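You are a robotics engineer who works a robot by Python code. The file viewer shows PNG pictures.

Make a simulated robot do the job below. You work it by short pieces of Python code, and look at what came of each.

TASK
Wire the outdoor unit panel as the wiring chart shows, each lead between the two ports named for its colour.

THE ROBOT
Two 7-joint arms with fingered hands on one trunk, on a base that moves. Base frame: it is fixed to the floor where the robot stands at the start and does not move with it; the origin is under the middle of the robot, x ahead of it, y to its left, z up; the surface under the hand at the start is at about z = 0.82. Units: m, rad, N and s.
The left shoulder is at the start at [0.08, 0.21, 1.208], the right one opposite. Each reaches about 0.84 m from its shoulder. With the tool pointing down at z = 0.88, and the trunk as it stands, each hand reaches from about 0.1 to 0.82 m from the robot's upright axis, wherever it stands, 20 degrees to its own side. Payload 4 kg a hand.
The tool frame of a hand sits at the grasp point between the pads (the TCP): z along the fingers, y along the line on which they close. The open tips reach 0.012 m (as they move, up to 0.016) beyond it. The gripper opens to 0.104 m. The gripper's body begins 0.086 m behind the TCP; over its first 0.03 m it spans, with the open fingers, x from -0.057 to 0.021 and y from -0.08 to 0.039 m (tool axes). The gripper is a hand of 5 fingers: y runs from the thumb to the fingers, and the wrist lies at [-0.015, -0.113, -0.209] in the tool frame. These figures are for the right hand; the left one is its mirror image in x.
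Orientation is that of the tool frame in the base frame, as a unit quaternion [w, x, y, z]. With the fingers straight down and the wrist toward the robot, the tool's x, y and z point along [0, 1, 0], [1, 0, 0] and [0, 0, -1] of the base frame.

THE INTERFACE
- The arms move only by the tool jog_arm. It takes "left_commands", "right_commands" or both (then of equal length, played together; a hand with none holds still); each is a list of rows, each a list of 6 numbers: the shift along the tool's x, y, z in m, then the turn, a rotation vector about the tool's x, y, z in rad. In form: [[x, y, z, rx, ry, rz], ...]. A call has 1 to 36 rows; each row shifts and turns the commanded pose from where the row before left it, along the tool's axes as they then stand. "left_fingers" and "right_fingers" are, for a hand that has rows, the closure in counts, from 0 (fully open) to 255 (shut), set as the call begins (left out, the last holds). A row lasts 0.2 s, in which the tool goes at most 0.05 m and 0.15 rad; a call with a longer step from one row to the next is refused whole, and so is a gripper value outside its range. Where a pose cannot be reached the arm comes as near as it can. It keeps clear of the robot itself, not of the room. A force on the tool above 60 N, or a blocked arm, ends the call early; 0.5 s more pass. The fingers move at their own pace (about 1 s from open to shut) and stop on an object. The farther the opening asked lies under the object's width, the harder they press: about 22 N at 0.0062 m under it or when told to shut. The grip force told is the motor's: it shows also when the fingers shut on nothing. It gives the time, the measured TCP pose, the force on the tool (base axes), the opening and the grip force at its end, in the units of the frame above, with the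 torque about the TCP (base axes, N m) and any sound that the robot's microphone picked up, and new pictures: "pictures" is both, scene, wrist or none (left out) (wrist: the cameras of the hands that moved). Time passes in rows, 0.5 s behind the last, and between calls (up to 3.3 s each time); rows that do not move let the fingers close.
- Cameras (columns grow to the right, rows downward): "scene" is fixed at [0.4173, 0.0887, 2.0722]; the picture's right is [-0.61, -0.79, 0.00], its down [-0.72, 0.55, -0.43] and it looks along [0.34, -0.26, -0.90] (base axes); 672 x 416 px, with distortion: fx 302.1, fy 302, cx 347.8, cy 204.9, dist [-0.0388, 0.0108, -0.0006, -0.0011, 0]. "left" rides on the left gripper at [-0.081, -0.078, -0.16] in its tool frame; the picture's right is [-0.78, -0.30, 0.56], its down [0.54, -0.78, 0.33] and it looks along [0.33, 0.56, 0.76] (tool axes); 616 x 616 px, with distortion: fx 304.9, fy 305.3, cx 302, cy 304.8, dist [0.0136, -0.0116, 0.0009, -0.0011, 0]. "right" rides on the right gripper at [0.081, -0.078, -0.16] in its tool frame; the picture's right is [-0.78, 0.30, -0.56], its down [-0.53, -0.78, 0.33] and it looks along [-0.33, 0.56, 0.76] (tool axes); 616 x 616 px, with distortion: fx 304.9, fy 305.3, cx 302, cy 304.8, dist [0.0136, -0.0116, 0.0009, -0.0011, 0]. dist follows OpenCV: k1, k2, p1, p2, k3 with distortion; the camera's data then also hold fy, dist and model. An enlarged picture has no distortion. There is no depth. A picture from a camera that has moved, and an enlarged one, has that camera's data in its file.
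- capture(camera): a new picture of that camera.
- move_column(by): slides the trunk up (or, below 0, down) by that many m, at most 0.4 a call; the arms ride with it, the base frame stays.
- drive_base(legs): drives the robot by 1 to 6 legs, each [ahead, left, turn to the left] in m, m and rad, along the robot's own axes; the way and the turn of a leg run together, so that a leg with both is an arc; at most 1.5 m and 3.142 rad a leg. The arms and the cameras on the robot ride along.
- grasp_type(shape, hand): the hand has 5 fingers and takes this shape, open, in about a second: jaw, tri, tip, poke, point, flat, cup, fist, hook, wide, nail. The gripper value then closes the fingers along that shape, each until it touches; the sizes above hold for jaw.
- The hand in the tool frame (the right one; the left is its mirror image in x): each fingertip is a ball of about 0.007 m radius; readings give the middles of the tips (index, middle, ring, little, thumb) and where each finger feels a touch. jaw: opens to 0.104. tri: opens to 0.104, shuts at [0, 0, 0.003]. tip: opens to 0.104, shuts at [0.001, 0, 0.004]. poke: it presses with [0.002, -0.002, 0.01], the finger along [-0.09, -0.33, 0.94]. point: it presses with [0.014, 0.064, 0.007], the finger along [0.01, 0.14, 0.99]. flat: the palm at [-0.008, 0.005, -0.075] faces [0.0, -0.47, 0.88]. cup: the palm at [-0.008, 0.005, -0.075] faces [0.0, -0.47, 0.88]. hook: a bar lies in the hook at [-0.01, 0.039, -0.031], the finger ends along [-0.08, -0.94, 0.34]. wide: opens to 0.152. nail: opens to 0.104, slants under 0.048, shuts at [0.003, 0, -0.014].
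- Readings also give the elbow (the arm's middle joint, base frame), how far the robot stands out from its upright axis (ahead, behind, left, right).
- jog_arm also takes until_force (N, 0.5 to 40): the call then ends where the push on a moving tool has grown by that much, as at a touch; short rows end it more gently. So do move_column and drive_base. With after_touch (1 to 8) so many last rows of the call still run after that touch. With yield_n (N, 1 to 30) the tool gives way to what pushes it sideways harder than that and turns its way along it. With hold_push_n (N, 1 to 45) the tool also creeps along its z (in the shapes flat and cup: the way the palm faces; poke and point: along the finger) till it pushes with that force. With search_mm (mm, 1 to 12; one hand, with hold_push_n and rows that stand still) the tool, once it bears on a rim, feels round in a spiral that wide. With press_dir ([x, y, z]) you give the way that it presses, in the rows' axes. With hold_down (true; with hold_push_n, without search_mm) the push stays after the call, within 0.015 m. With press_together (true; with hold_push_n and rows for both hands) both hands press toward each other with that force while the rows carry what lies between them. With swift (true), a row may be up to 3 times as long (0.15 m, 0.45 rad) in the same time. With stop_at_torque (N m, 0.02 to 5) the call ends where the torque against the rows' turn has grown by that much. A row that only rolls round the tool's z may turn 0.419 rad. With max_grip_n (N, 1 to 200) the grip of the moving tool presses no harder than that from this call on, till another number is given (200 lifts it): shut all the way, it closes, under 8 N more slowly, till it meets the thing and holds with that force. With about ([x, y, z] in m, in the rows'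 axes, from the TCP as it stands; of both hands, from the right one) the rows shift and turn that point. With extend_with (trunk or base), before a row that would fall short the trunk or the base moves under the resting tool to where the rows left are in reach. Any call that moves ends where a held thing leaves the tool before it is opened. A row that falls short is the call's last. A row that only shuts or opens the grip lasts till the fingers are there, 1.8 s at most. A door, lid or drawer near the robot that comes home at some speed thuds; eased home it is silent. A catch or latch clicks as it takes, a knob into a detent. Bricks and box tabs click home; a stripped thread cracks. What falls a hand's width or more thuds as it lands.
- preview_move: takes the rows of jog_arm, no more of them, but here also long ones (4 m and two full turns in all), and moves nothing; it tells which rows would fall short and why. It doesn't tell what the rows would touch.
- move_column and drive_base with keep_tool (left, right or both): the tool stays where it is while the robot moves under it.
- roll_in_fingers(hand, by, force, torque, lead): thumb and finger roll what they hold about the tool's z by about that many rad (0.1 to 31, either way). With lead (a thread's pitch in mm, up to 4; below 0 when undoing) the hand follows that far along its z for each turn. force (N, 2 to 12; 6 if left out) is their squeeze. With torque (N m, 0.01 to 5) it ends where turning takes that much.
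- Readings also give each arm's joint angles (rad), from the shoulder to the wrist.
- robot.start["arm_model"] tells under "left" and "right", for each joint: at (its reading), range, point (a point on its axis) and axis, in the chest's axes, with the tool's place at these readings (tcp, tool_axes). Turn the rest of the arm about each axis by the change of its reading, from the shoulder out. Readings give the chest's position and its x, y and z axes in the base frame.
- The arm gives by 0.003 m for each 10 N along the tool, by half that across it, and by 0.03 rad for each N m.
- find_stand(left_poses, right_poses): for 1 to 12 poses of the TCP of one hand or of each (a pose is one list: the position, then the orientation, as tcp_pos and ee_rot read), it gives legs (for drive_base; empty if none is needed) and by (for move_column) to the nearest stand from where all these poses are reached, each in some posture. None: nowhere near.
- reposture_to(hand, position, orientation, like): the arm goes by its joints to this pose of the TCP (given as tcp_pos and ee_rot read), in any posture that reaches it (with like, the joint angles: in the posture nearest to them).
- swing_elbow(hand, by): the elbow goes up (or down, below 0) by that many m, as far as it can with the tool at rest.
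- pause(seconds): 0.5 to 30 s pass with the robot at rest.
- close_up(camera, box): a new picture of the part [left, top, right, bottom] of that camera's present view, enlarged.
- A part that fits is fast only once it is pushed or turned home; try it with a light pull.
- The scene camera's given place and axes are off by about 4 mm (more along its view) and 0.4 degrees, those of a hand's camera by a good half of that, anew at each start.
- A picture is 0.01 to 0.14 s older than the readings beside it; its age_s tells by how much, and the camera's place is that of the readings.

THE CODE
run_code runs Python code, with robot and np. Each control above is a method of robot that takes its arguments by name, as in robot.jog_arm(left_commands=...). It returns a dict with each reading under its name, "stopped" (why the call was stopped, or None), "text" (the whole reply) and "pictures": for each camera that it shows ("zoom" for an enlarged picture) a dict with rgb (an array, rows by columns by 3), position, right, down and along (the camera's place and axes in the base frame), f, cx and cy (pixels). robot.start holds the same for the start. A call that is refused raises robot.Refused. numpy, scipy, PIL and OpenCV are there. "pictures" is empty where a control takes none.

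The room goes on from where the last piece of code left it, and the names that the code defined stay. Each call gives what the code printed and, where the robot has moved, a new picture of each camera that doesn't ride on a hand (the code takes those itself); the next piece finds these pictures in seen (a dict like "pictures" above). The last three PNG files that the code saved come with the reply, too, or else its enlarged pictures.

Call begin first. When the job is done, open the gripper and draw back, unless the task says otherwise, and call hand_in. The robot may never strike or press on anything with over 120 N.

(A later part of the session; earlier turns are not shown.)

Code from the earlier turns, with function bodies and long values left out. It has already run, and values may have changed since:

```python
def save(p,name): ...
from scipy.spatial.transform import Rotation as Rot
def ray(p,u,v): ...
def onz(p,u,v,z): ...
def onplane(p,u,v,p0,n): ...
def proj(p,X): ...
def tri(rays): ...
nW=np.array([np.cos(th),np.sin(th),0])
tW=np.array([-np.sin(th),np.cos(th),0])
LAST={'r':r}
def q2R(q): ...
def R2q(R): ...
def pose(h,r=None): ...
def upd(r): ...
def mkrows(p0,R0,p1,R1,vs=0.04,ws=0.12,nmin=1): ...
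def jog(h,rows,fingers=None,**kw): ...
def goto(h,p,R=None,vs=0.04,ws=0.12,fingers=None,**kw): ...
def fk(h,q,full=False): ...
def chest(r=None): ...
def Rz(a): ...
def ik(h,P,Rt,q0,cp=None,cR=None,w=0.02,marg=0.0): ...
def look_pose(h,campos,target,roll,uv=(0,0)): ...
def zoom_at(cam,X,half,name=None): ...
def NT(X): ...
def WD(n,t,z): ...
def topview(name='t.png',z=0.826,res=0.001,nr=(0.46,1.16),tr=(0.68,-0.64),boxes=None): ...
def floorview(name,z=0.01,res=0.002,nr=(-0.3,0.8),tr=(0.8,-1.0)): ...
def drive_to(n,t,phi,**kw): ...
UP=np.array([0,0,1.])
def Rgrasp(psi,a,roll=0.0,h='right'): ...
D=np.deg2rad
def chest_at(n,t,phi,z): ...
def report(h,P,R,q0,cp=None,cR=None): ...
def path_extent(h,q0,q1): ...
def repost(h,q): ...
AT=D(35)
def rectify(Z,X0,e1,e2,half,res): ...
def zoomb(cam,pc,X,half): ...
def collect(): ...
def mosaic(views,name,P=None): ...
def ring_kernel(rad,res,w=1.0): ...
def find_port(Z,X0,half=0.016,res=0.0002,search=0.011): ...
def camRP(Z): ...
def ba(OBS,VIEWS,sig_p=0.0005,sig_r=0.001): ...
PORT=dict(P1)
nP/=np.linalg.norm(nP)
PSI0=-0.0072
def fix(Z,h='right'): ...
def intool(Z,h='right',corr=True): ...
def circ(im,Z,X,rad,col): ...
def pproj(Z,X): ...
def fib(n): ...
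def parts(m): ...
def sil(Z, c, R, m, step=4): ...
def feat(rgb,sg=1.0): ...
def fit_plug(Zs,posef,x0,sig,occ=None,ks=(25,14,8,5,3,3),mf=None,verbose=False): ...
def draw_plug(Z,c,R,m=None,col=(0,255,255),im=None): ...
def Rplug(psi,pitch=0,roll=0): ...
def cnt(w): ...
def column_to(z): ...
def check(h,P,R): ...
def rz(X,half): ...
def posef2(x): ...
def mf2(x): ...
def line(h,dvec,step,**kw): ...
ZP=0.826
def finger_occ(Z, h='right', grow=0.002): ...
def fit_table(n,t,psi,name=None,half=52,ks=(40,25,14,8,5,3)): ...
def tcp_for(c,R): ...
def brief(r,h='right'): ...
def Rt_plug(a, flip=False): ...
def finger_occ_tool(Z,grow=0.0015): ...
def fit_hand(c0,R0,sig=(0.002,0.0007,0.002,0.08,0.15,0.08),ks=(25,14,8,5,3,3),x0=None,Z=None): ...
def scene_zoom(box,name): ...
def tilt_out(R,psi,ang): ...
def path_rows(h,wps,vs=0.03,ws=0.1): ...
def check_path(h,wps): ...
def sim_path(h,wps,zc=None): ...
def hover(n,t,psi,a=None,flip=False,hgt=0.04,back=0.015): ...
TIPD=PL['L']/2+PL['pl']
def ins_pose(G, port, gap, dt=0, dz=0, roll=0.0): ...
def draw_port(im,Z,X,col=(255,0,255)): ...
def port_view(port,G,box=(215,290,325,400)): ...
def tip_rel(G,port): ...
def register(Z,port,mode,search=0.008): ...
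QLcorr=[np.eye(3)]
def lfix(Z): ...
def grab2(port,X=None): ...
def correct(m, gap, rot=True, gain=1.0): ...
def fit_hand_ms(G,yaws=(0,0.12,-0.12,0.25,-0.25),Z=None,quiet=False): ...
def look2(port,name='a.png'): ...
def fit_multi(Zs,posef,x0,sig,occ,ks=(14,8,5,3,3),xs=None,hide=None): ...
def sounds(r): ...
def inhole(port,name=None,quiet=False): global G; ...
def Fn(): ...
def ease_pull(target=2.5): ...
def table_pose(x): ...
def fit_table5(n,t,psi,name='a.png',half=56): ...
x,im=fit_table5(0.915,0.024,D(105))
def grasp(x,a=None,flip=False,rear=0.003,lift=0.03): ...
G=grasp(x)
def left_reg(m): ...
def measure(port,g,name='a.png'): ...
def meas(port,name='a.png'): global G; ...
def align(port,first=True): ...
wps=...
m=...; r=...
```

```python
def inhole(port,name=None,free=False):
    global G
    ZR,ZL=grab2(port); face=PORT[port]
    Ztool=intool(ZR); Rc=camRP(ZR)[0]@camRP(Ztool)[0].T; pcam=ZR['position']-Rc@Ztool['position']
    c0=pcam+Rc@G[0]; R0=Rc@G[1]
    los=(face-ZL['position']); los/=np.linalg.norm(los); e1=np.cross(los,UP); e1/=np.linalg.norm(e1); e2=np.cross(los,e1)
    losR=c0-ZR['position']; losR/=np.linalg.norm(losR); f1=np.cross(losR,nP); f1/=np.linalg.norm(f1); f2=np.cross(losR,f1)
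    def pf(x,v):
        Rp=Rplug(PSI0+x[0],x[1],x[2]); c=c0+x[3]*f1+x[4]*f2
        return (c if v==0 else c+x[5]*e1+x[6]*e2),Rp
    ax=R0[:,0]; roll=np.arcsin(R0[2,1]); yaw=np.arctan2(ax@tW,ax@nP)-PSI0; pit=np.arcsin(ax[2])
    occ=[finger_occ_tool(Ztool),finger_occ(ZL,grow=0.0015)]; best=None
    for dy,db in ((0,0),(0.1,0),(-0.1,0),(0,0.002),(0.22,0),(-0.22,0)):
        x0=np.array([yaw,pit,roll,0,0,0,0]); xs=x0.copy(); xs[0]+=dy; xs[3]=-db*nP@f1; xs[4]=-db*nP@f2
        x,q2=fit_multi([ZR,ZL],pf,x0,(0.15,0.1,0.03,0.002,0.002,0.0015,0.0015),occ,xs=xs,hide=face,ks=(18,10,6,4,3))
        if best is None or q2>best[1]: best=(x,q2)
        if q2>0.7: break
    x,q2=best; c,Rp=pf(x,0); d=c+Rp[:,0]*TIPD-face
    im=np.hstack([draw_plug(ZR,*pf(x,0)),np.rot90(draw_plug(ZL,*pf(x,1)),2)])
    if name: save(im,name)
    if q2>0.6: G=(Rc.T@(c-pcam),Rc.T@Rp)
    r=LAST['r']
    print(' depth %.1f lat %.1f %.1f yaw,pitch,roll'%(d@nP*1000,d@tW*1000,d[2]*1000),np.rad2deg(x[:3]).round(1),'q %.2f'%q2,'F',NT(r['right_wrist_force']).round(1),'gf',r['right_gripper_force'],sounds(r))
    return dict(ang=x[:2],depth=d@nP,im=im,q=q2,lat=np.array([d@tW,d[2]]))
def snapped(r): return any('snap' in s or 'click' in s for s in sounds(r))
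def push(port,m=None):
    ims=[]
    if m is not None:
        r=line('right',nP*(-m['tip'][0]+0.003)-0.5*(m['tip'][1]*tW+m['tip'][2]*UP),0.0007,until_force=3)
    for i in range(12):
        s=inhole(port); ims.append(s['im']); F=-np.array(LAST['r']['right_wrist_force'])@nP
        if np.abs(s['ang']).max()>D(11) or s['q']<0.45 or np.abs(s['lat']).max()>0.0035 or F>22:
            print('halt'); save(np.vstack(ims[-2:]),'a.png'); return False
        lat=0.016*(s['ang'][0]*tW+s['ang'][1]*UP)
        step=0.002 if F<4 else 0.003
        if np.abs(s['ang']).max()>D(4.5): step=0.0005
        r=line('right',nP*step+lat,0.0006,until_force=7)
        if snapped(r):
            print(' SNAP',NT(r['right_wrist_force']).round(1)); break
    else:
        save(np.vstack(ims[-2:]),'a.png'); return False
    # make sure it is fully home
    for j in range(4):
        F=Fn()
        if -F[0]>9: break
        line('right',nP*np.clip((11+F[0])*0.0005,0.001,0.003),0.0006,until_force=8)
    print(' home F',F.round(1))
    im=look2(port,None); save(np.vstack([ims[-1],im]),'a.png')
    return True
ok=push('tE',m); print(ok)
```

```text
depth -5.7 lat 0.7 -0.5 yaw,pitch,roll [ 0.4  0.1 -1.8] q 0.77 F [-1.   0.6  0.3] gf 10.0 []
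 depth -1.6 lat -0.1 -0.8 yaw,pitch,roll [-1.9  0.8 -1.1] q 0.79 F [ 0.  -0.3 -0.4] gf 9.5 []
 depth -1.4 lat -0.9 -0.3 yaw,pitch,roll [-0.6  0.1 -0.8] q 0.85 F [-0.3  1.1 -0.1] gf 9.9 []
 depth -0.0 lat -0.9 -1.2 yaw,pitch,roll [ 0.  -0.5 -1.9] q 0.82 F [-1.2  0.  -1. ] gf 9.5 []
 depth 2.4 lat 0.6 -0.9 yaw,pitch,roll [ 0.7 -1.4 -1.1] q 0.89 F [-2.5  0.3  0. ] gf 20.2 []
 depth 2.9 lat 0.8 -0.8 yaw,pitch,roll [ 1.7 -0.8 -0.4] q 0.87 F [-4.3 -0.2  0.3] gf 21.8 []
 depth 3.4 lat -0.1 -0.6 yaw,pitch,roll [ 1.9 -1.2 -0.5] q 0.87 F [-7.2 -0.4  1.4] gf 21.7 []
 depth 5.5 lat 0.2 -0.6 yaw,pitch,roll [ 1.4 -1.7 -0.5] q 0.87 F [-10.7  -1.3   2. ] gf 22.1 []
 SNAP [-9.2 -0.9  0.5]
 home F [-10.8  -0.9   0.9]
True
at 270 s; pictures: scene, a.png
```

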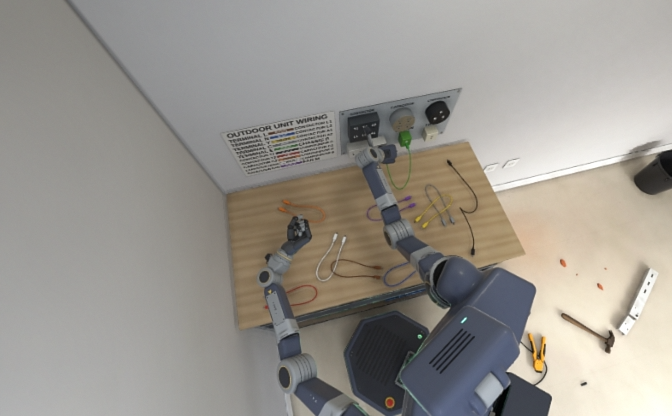

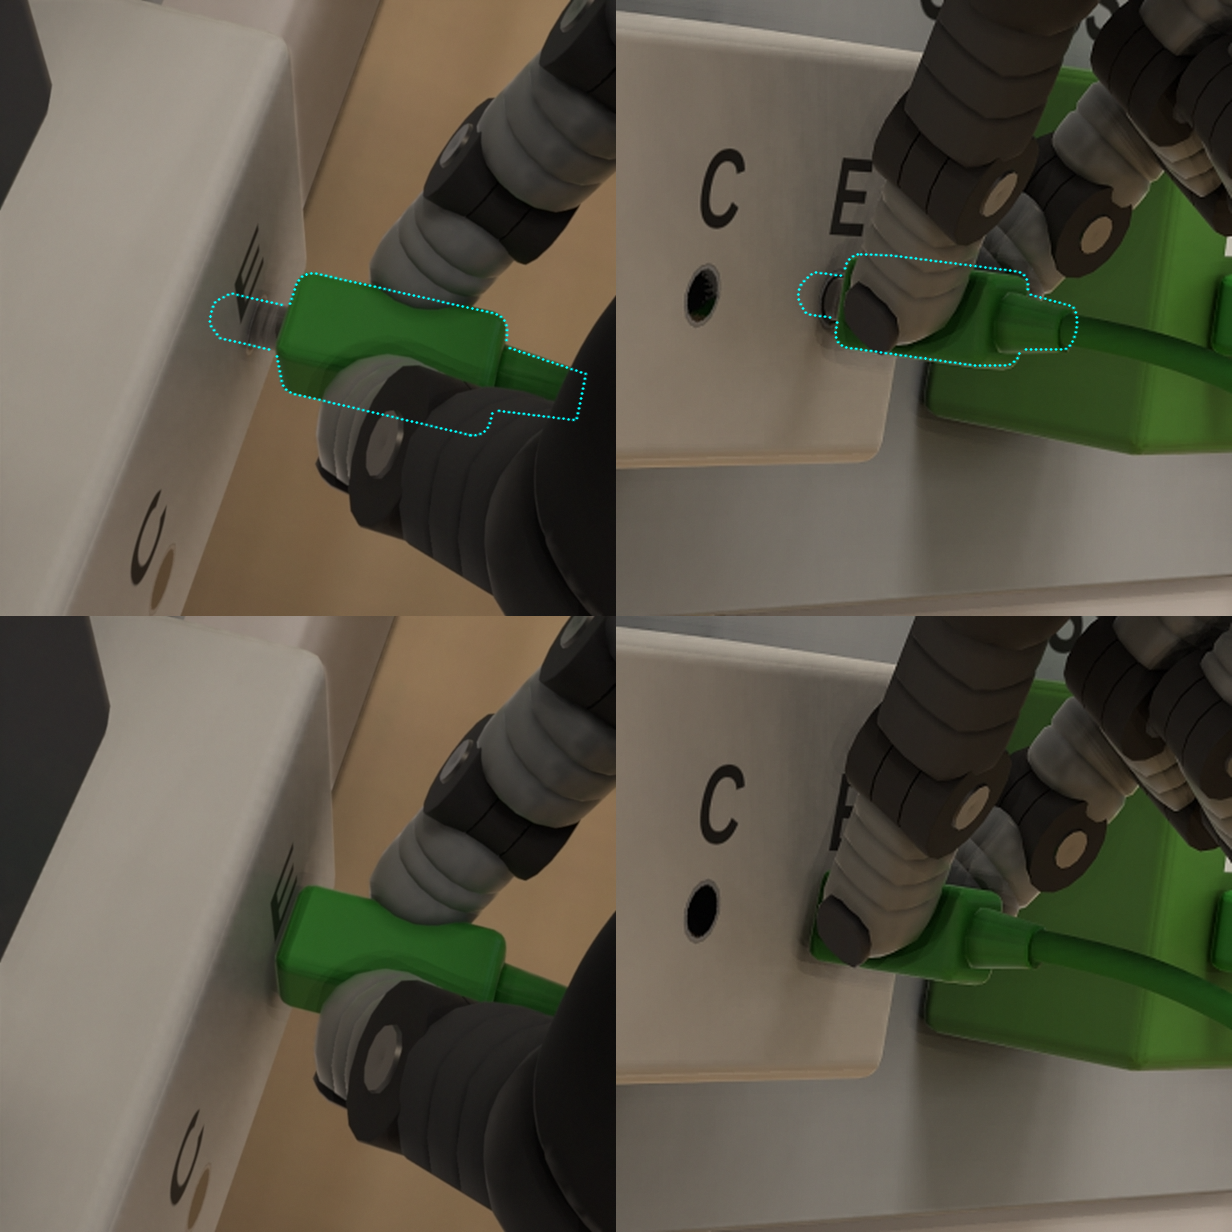

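```python
def release(port,w=0.020):
    p_before=pose('right')[0]
    F=ease_pull(2.8)
    im0=look2(port,None)
    r=line('right',nP*0.0012,0.001)
    r=jog('right',[[0]*6]*4,fingers=cnt(w)); brief(r)
    r=line('right',-nP*0.008+UP*0.028,0.006); r=line('right',-nP*0.025+UP*0.03,0.015)
    im1=look2(port,None); save(np.vstack([im0,im1]),'a.png')
    print('pulled back mm',round((p_before-pose('right')[0])@nP*1000-31.8,1),sounds(r))
release('tE')
r=goto('right',WD(0.95,-0.1,1.12),Rgrasp(D(20),AT))
r=goto('right',WD(0.80,-0.33,1.15),Rgrasp(D(40),D(20))); print(r['right_joint angles'])
T=topview('t.png')
```

```text
pull F [ 3.8 -2.  -0.5] steps 3 tcp [ 1.0704 -0.0961  0.9645]
tcp [ 1.0701 -0.0968  0.9649] F [ 0.1 -0.2  0.4] w 0.0214 gf 0.1 tips [0.0009, 0.0168, 0.0035] [-0.0003, -0.0187, 0.0028] touch None []
pulled back mm 3.9 []
[1.065, 1.168, 0.712, 1.772, -0.422, -2.011, -0.192]
at 285 s; pictures: scene, a.png, t.png
```

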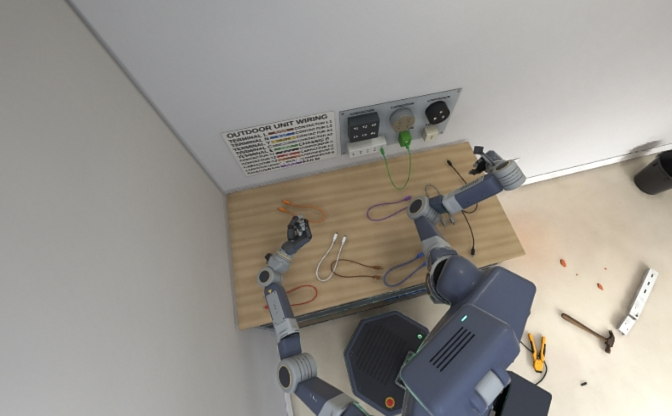

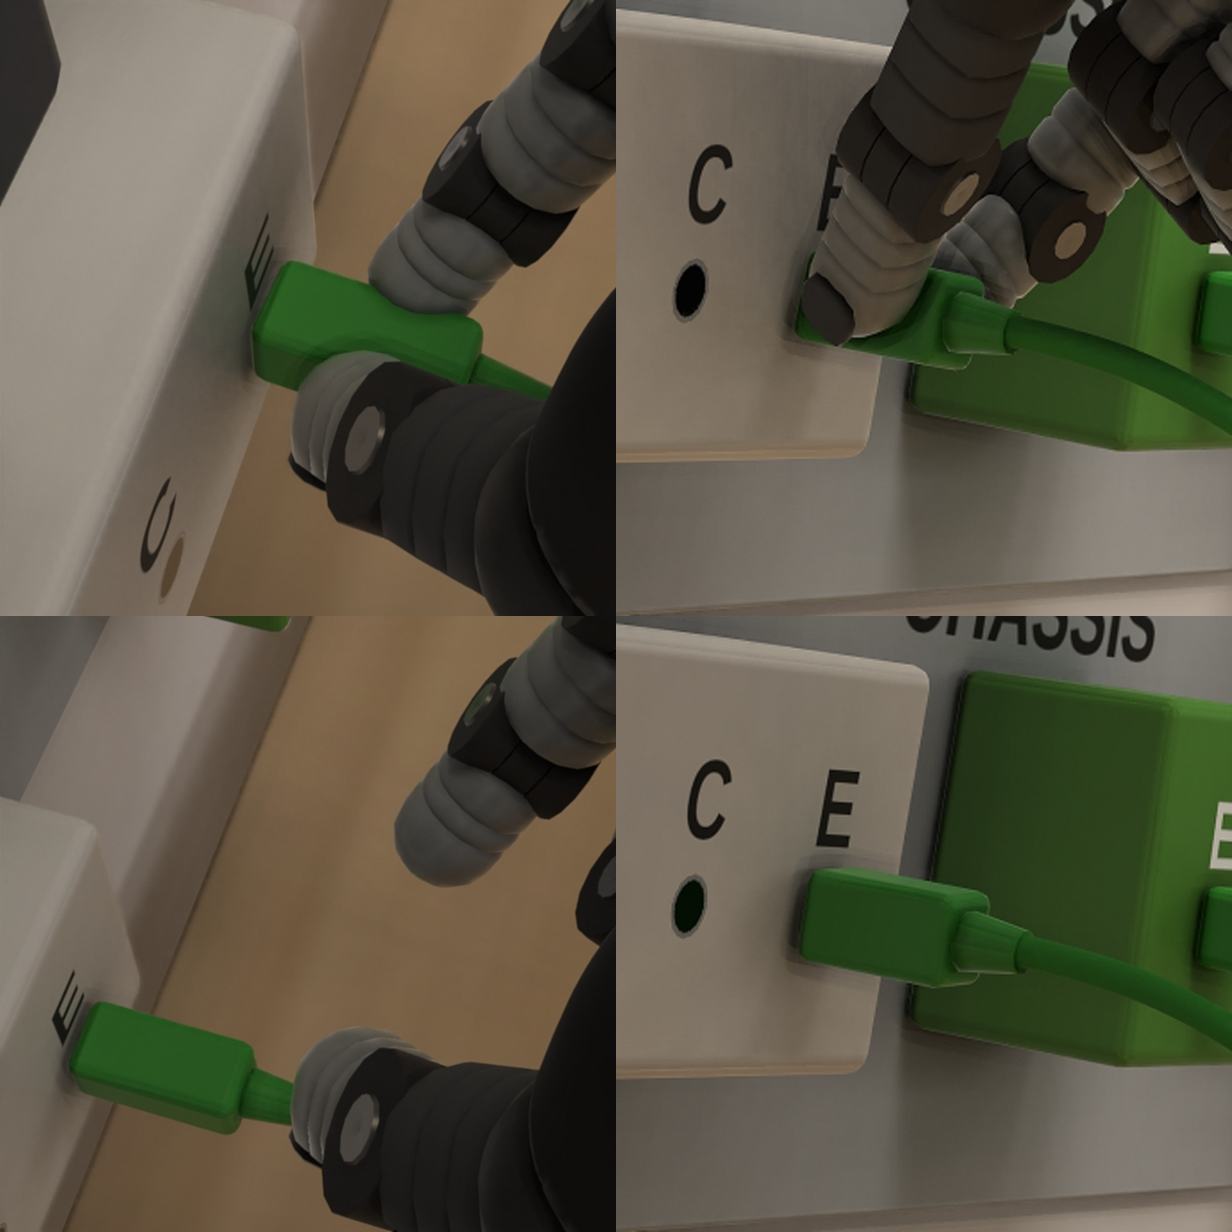

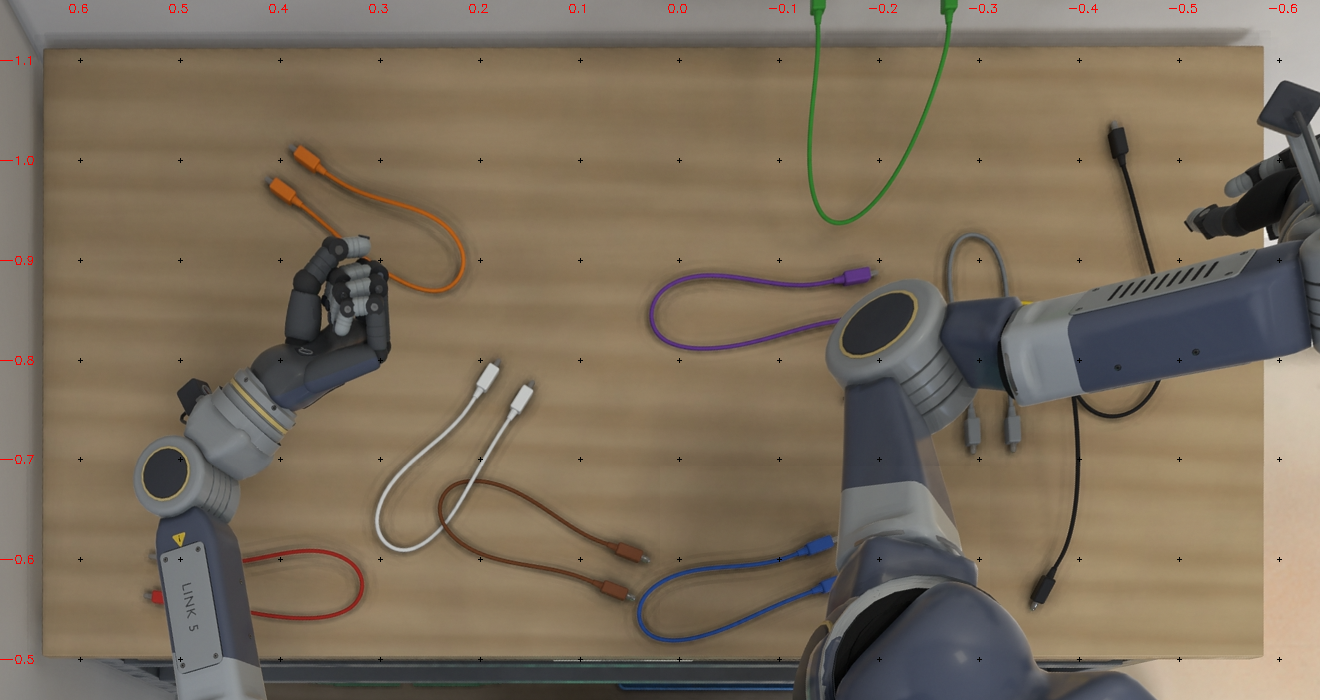

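```python
r=upd(robot.move_column(by=0.10))
r=goto('right',WD(0.85,-0.15,1.0),Rgrasp(D(100),0)); print(r['right_joint angles'],NT(r['right_elbow']))
Z=zoom_at('scene',WD(0.65,0.22,0.824),20,'a.png')
r=goto('right',WD(0.84,-0.40,0.97),Rgrasp(D(90),0)); print(r['right_joint angles'],NT(r['right_elbow']))
Z=rz(WD(0.81,-0.30,0.824),110); save(Z,'b.png')
```

```text
[0.607, 0.426, 0.756, 1.751, 0.147, -1.585, -0.737] [ 0.5384 -0.0192  1.0596]
[1.286, 0.812, 0.784, 1.087, 0.054, -1.457, -1.173] [ 0.6236 -0.1379  1.1242]
at 291 s; pictures: scene, a.png, b.png
```

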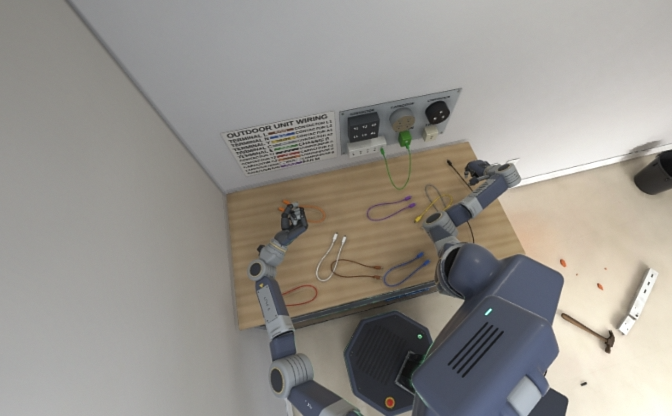

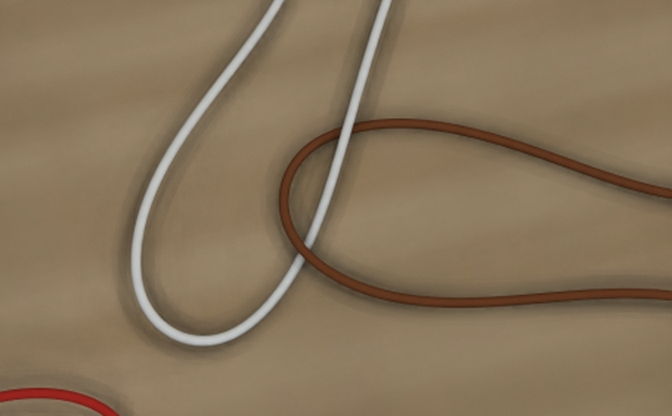

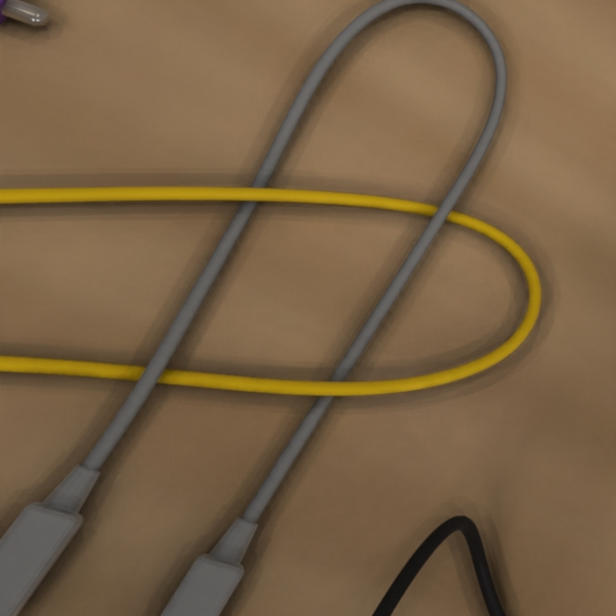

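```python
def hover(n,t,psi,a=None,flip=False,hgt=0.05,back=0.045):
    a=AT if a is None else a
    pt=psi+(np.pi if flip else 0)
    Rg=Rgrasp(pt,a); d=np.cos(pt)*nW+np.sin(pt)*tW
    if a<0.1: back=0.025
    P=tcp_for(WD(n,t,ZP+hgt)-d*back,Rg)
    if not check('right',P,Rg): raise RuntimeError('out of reach')
    r=goto('right',P,Rg,fingers=cnt(0.026)); r=upd(robot.pause(seconds=0.5))
    print('q',r['right_joint angles'],'elbow',NT(r['right_elbow']).round(2)); return r
def grasp_plain(x,a=0,flip=True,lift=0.03):
    psi=x[2]; Rg=Rgrasp(psi+(np.pi if flip else 0),a); c=WD(x[0],x[1],0)
    goto('right',tcp_for(c+[0,0,0.856],Rg),Rg,vs=0.012)
    r=goto('right',tcp_for(c+[0,0,0.834],Rg),Rg,vs=0.006)
    r=line('right',[0,0,-0.011],0.001,until_force=2.5); brief(r)
    Z1=rz(pose('right')[0],60)
    if pose('right')[0][2]>0.8360: print('stopped high'); save(Z1,'a.png'); return False
    r=jog('right',[[0]*6]*6,fingers=255)
    r=line('right',[0,0,lift],0.008); brief(r)
    save(np.hstack([Z1['rgb'],rz(pose('right')[0],60)['rgb']]),'a.png')
    return r.get('right_touch') is not None
goto('right',WD(0.84,-0.22,0.97),Rgrasp(D(100),0))
hover(0.847,-0.181,D(-80),a=0,flip=True)
x,im=fit_table5(0.847,-0.181,D(-80),'b.png')
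ok=grasp_plain(x); print(ok)
```

```text
q [0.73, 0.367, 0.833, 1.374, 0.264, -1.241, -0.997] elbow [ 0.53 -0.03  1.05]
flat fit [ 0.847  -0.1776] -79.6 q 0.92 | free [ 0.8469 -0.1776] [-79.1  -1.3  -0.4] q 0.94
STOPPED: stopped in row 8 (right hand): the force on the tool changed by as much as was asked; the commanded pose now lies on the row's line, as far along as the tool got
tcp [ 0.8467 -0.1777  0.8324] F [-0.6  0.4 -0.1] w 0.0259 gf 0.1 tips [0.0001, 0.0194, 0.0043] [0.0004, -0.0204, 0.0031] touch None []
tcp [ 0.8468 -0.1786  0.8627] F [ 0.4 -0.6 -0.5] w 0.0062 gf 22.1 tips [0.0007, 0.009, 0.0041] [-0.0001, -0.0108, 0.0034] touch [[0.0005, 0.0062, 0.0044], None, None, None, [0.0002, -0.0051, 0.0033]] []
True
at 302 s; pictures: scene, b.png, a.png
```

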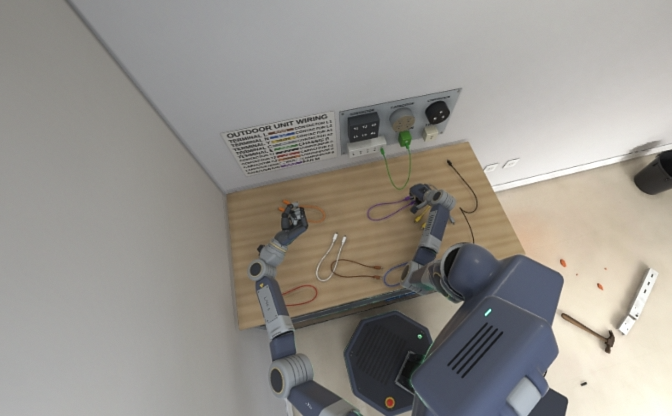

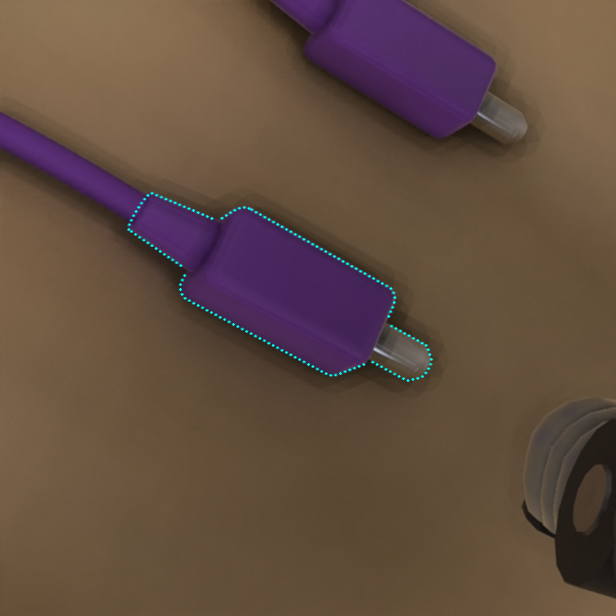

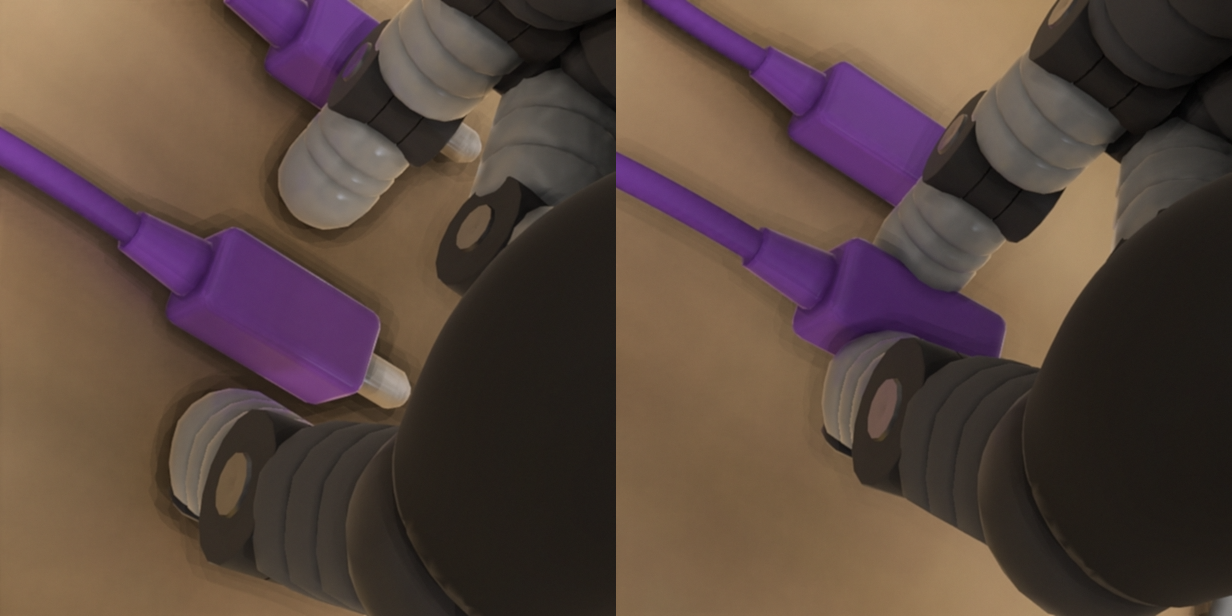

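```python
Rv=Rgrasp(D(100),0)
r=goto('right',WD(0.85,-0.12,1.05),Rv,vs=0.02)
column_to(1.44)
Rt_=tilt_out(Rgrasp(D(95),0),0,D(30))
wps=[(WD(0.88,-0.06,1.29),Rt_),(WD(0.98,0.09,1.29),Rt_)]
sim_path('right',wps)
if check_path('right',wps):
    r=jog('right',path_rows('right',wps,0.015,0.07)); upd(robot.pause(seconds=3)); brief(r); print(r['right_joint angles'])
scene_zoom([280,90,480,260],'b.png')
save(robot.capture(camera='right')['pictures']['right'],'c.png')
```

```text
[ 0.35  0.48  0.66  2.16  0.08 -1.43 -0.41] 0.0 0.0 [0.54 0.01 1.17] [ 0.68 -0.08  1.42]
[ 0.12  0.7   0.46  1.7  -0.38 -1.14 -0.07] 0.0 0.0 [0.57 0.07 1.2 ] [0.78 0.07 1.42]
tcp [0.9785 0.0889 1.2903] F [-0.1  0.9 -0.8] w 0.006 gf 22.3 tips [0.002, 0.0098, 0.0042] [0.0001, -0.0114, 0.0037] touch [[0.0008, 0.006, 0.0046], None, None, None, [-0.0002, -0.0064, 0.0035]] []
[0.105, 0.702, 0.483, 1.724, -0.374, -1.145, -0.086]
at 316 s; pictures: scene, b.png, c.png
```

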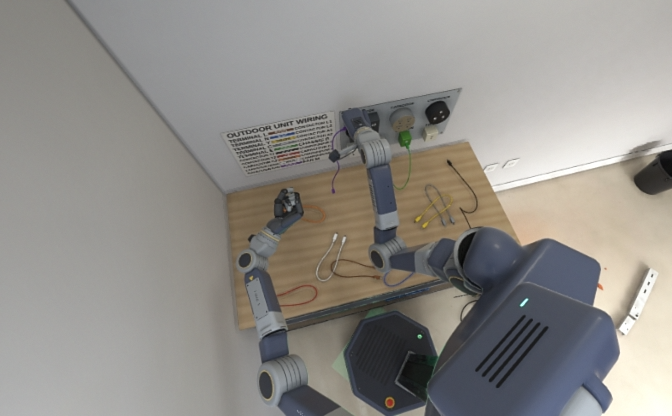

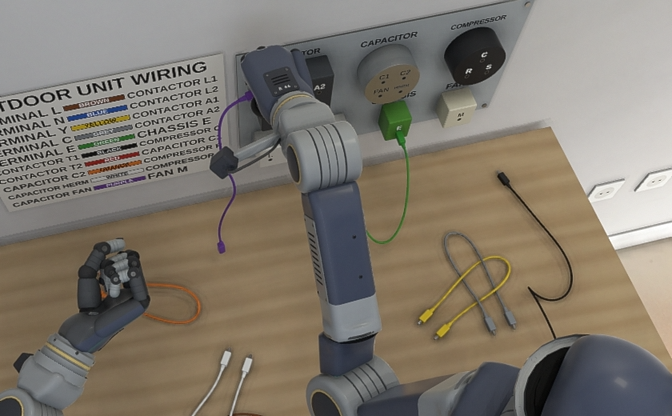

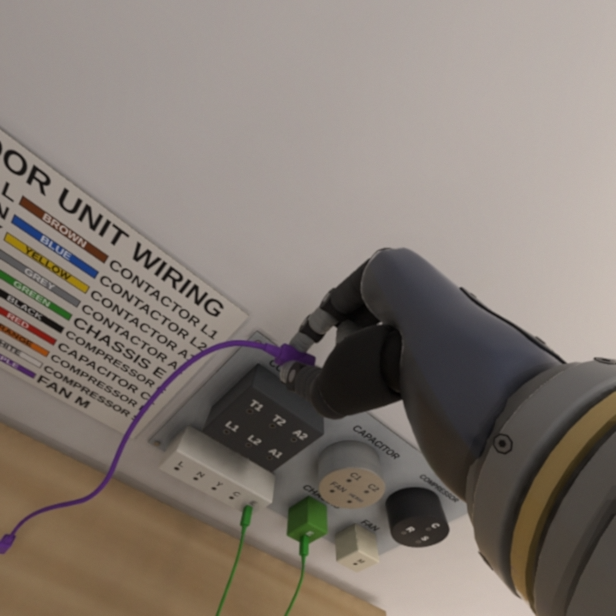

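```python
def put_down(w=0.028):
    p,R=pose('right')
    r=goto('right',[p[0],p[1],0.838],R,vs=0.01)
    r=line('right',[0,0,-0.010],0.001,until_force=2.5); brief(r)
    r=jog('right',[[0]*6]*4,fingers=cnt(w))
    r=line('right',[0,0,0.03],0.01); r=line('right',[0,0,0.07],0.025)
wps=[(WD(0.97,0.08,1.225),Rt_),(WD(0.95,0.02,1.17),tilt_out(Rgrasp(D(90),0),0,D(20))),(WD(0.90,-0.10,1.04),Rgrasp(D(85),0))]
r=jog('right',path_rows('right',wps,0.012,0.07))
r=upd(robot.move_column(by=-0.12,keep_tool='right'))
r=jog('right',path_rows('right',[(WD(0.865,-0.17,0.93),Rgrasp(D(80),0)),(WD(0.85,-0.20,0.86),Rgrasp(D(80),0))],0.015,0.07))
put_down()
r=goto('right',WD(0.80,-0.2,1.0),Rgrasp(D(80),D(20)))
T=topview('t.png',nr=(0.62,1.16),tr=(0.44,-0.6))
```

```text
STOPPED: stopped in row 10 (right hand): the force on the tool changed by as much as was asked; the commanded pose now lies on the row's line, as far along as the tool got
tcp [ 0.8509 -0.1989  0.8322] F [0.2 0.7 1.3] w 0.0061 gf 22.1 tips [0.0012, 0.009, 0.004] [0.0019, -0.0106, 0.0032] touch [[0.0005, 0.0056, 0.0033], None, None, None, [0.0018, -0.0063, 0.0028]] []
at 339 s; pictures: scene, t.png
```

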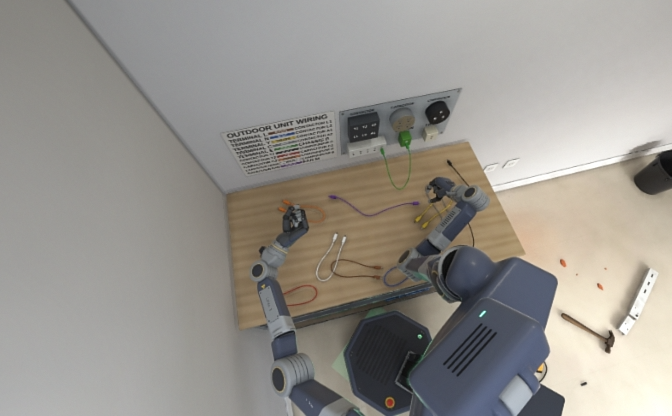

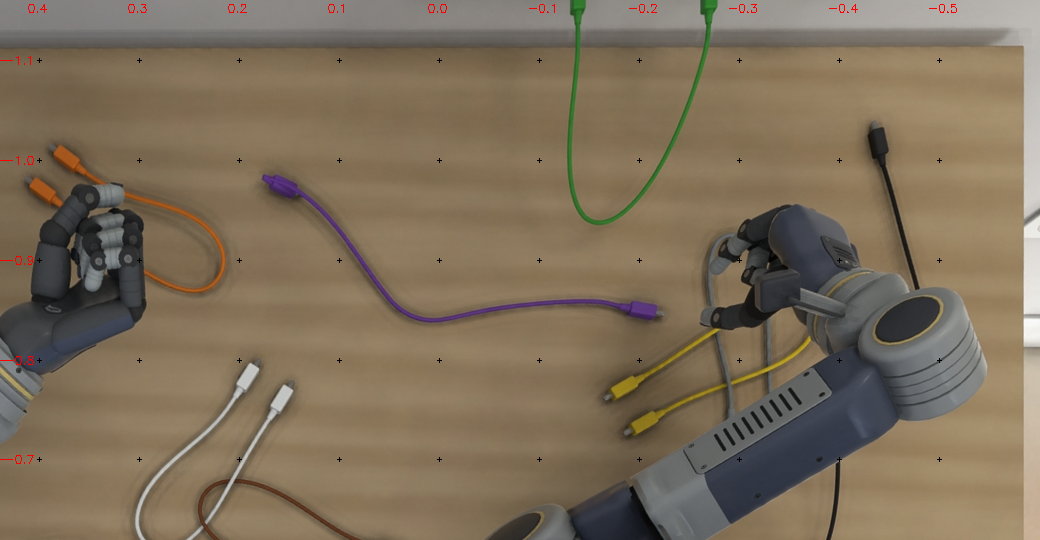

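```python
r=goto('right',WD(0.90,0.04,0.97),Rgrasp(D(65),AT))
r=upd(robot.swing_elbow(hand='right',by=-0.08)); print(r['right_joint angles'],NT(r['right_elbow']))
r=upd(robot.move_column(by=-0.06,keep_tool='right'))
hover(0.979,0.159,D(65))
x,im=fit_table5(0.979,0.159,D(65),'a.png')
```

```text
[0.016, 0.22, 0.82, 1.731, 0.091, -1.058, 0.531] [ 0.4588 -0.0071  1.0242]
q [-0.002, 0.447, 0.771, 1.377, -0.124, -0.859, 0.618] elbow [0.5  0.04 0.98]
flat fit [0.9794 0.1612] 67.8 q 0.42 | free [0.9793 0.1614] [68.2  2.4  5.3] q 0.58
at 345 s; pictures: scene, a.png
```

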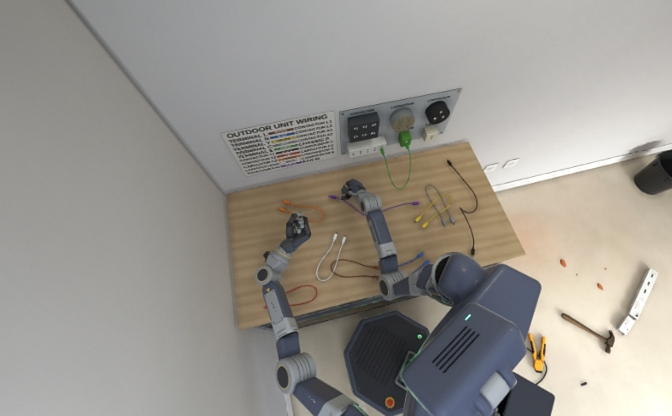

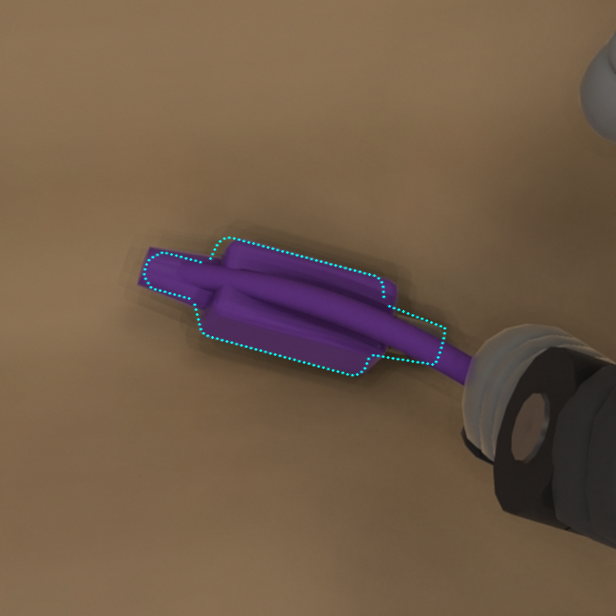

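```python
pcL=lfix(robot.capture(camera='left')['pictures']['left']); print(proj(pcL,WD(0.979,0.161,0.826)))
r=goto('right',WD(0.99,0.08,0.90),Rgrasp(D(65),D(35),roll=D(-30)))
Z=rz(WD(0.979,0.161,0.826),70); save(Z,'a.png')
Z=zoom_at('scene',WD(0.97,0.15,0.826),16,'b.png')
```

```text
[[455.1994 -83.5944]]
at 346 s; pictures: scene, a.png, b.png
```

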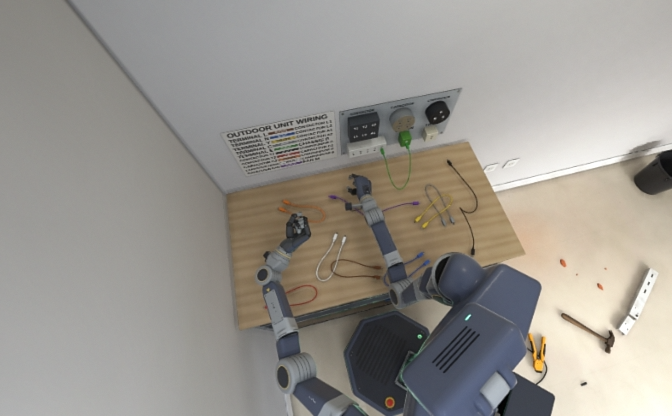

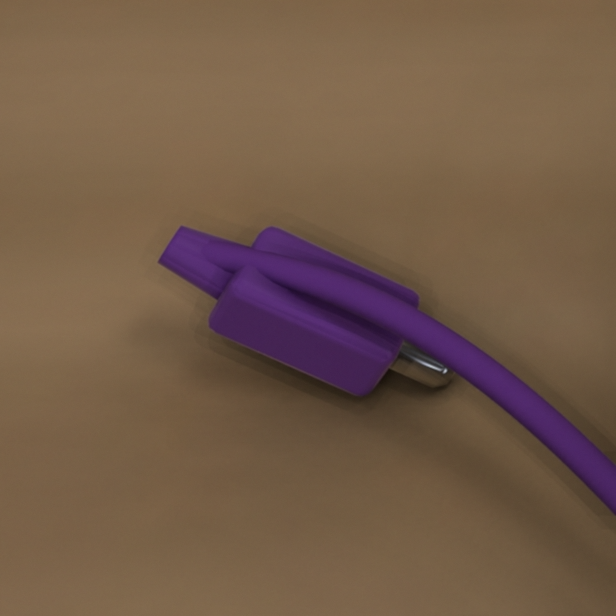

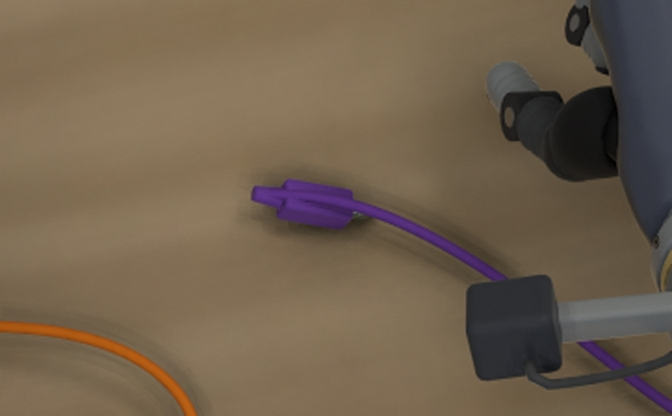

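```python
r=goto('right',WD(0.90,0.0,0.97),Rgrasp(D(75),D(15)))
r=upd(robot.move_column(by=0.06,keep_tool='right'))
r=goto('right',WD(0.84,-0.2,0.95),Rgrasp(D(82),0))
hover(0.853,-0.199,D(-98),a=0,flip=True)
x,im=fit_table5(0.853,-0.199,D(-98),None)
ok=grasp_plain(x); print(ok)
if ok:
    r=goto('right',WD(0.83,-0.2,1.0),Rgrasp(D(75),0),vs=0.015)
    r=goto('right',WD(0.80,-0.22,1.07),Rgrasp(D(70),0),vs=0.01); brief(r)
    T=topview('t.png',nr=(0.62,1.16),tr=(0.44,-0.6))
```

```text
q [0.677, 0.311, 0.806, 1.492, 0.127, -1.154, -0.606] elbow [ 0.51 -0.03  1.03]
flat fit [ 0.8532 -0.1963] -101.0 q 0.94 | free [ 0.8531 -0.1962] [-100.8   -0.6   -1.3] q 0.94
STOPPED: stopped in row 7 (right hand): the force on the tool changed by as much as was asked; the commanded pose now lies on the row's line, as far along as the tool got
tcp [ 0.8524 -0.1987  0.833 ] F [0.7 0.9 0.7] w 0.0249 gf 0.1 tips [0.0, 0.0208, 0.004] [0.0005, -0.0212, 0.0035] touch [[0.002, 0.0219, 0.0131], None, None, None, None] []
tcp [ 0.8523 -0.1978  0.8629] F [-0.1  0.4 -0.8] w 0.0046 gf 22.7 tips [0.0009, 0.0089, 0.0037] [-0.0005, -0.0114, 0.0025] touch [[0.0014, 0.0051, 0.0044], None, None, None, [0.0006, -0.0056, 0.003]] []
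True
tcp [ 0.8007 -0.2202  1.0704] F [ 0.6 -0.2 -0.1] w 0.0047 gf 22.1 tips [0.0009, 0.0089, 0.0037] [0.0011, -0.0112, 0.0028] touch [[0.0009, 0.0051, 0.0036], None, None, None, [0.0008, -0.0064, 0.0033]] []
at 364 s; pictures: scene, a.png, t.png
```

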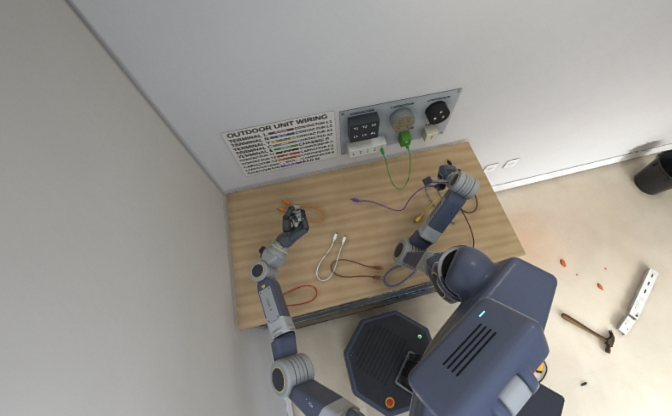

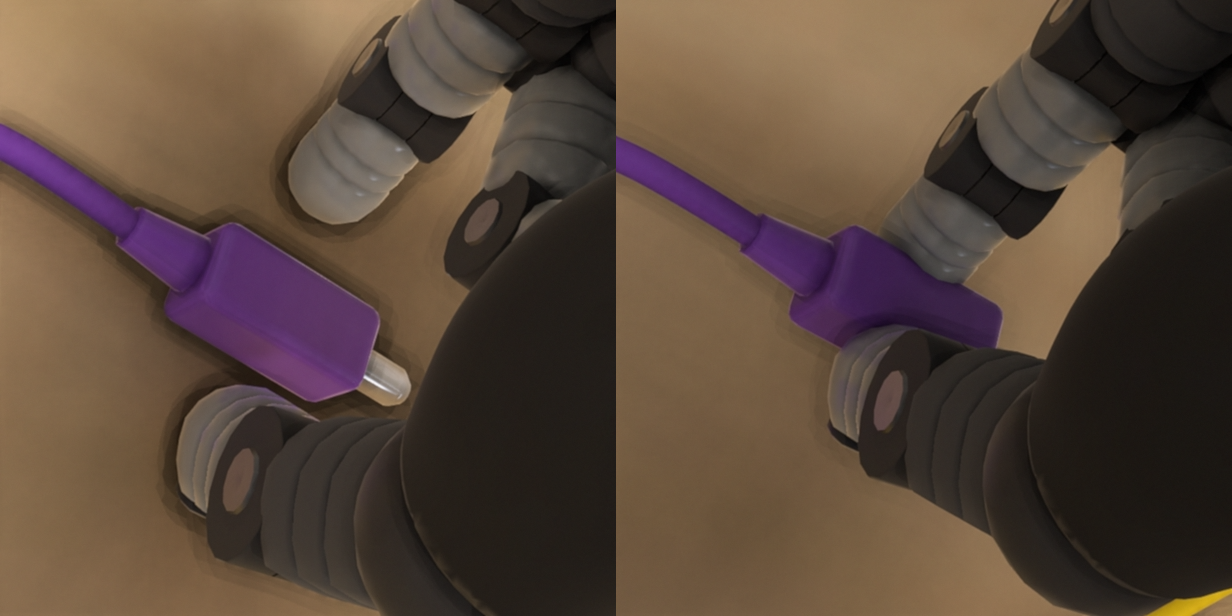

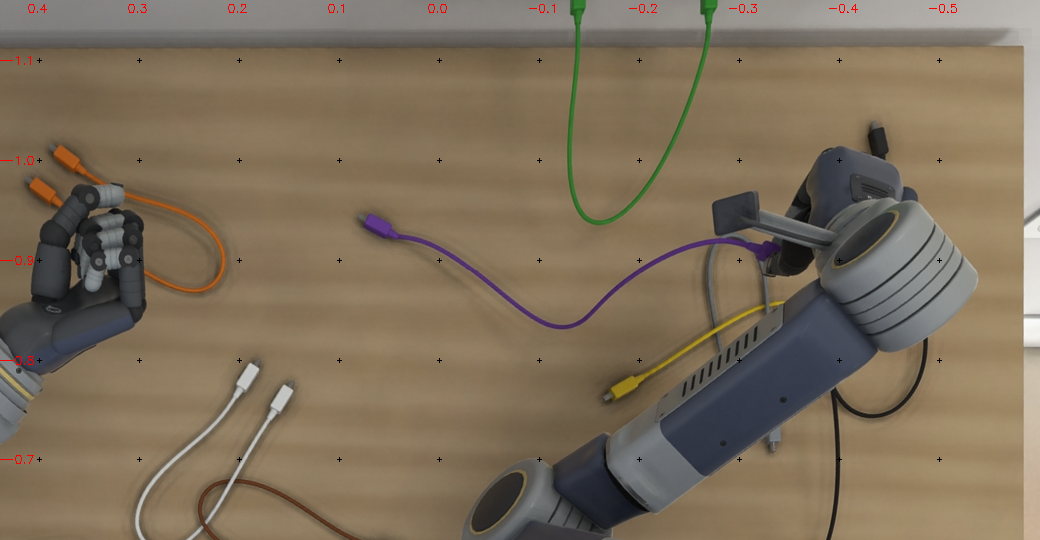

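```python
r=goto('right',WD(0.85,-0.215,0.88),Rgrasp(D(75),0),vs=0.012)
put_down()
r=goto('right',WD(0.85,-0.05,0.97),Rgrasp(D(60),AT))
r=upd(robot.move_column(by=-0.06,keep_tool='right'))
Zs=zoom_at('scene',WD(0.936,0.063,0.826),30,'b.png')
hover(0.939,0.066,D(58))
save(robot.capture(camera='right')['pictures']['right'],'c.png')
x,im=fit_table5(0.939,0.066,D(58),'a.png')
```

```text
STOPPED: stopped in row 10 (right hand): the force on the tool changed by as much as was asked; the commanded pose now lies on the row's line, as far along as the tool got
tcp [ 0.85   -0.2148  0.8321] F [ 0.1 -0.1  0.8] w 0.0047 gf 22.0 tips [0.0009, 0.0089, 0.0037] [0.0, -0.0107, 0.0026] touch [[0.0011, 0.0059, 0.0045], None, None, None, [0.0003, -0.0073, 0.0037]] []
goto err 0.0043 0.009
q [0.171, 0.18, 0.616, 1.623, -0.003, -0.908, 0.737] elbow [ 0.46 -0.02  0.96]
flat fit [0.9362 0.0594] 64.3 q 0.98 | free [0.9361 0.0594] [64.1 -0.6  0.6] q 0.98
at 382 s; pictures: scene, b.png, c.png, a.png
```

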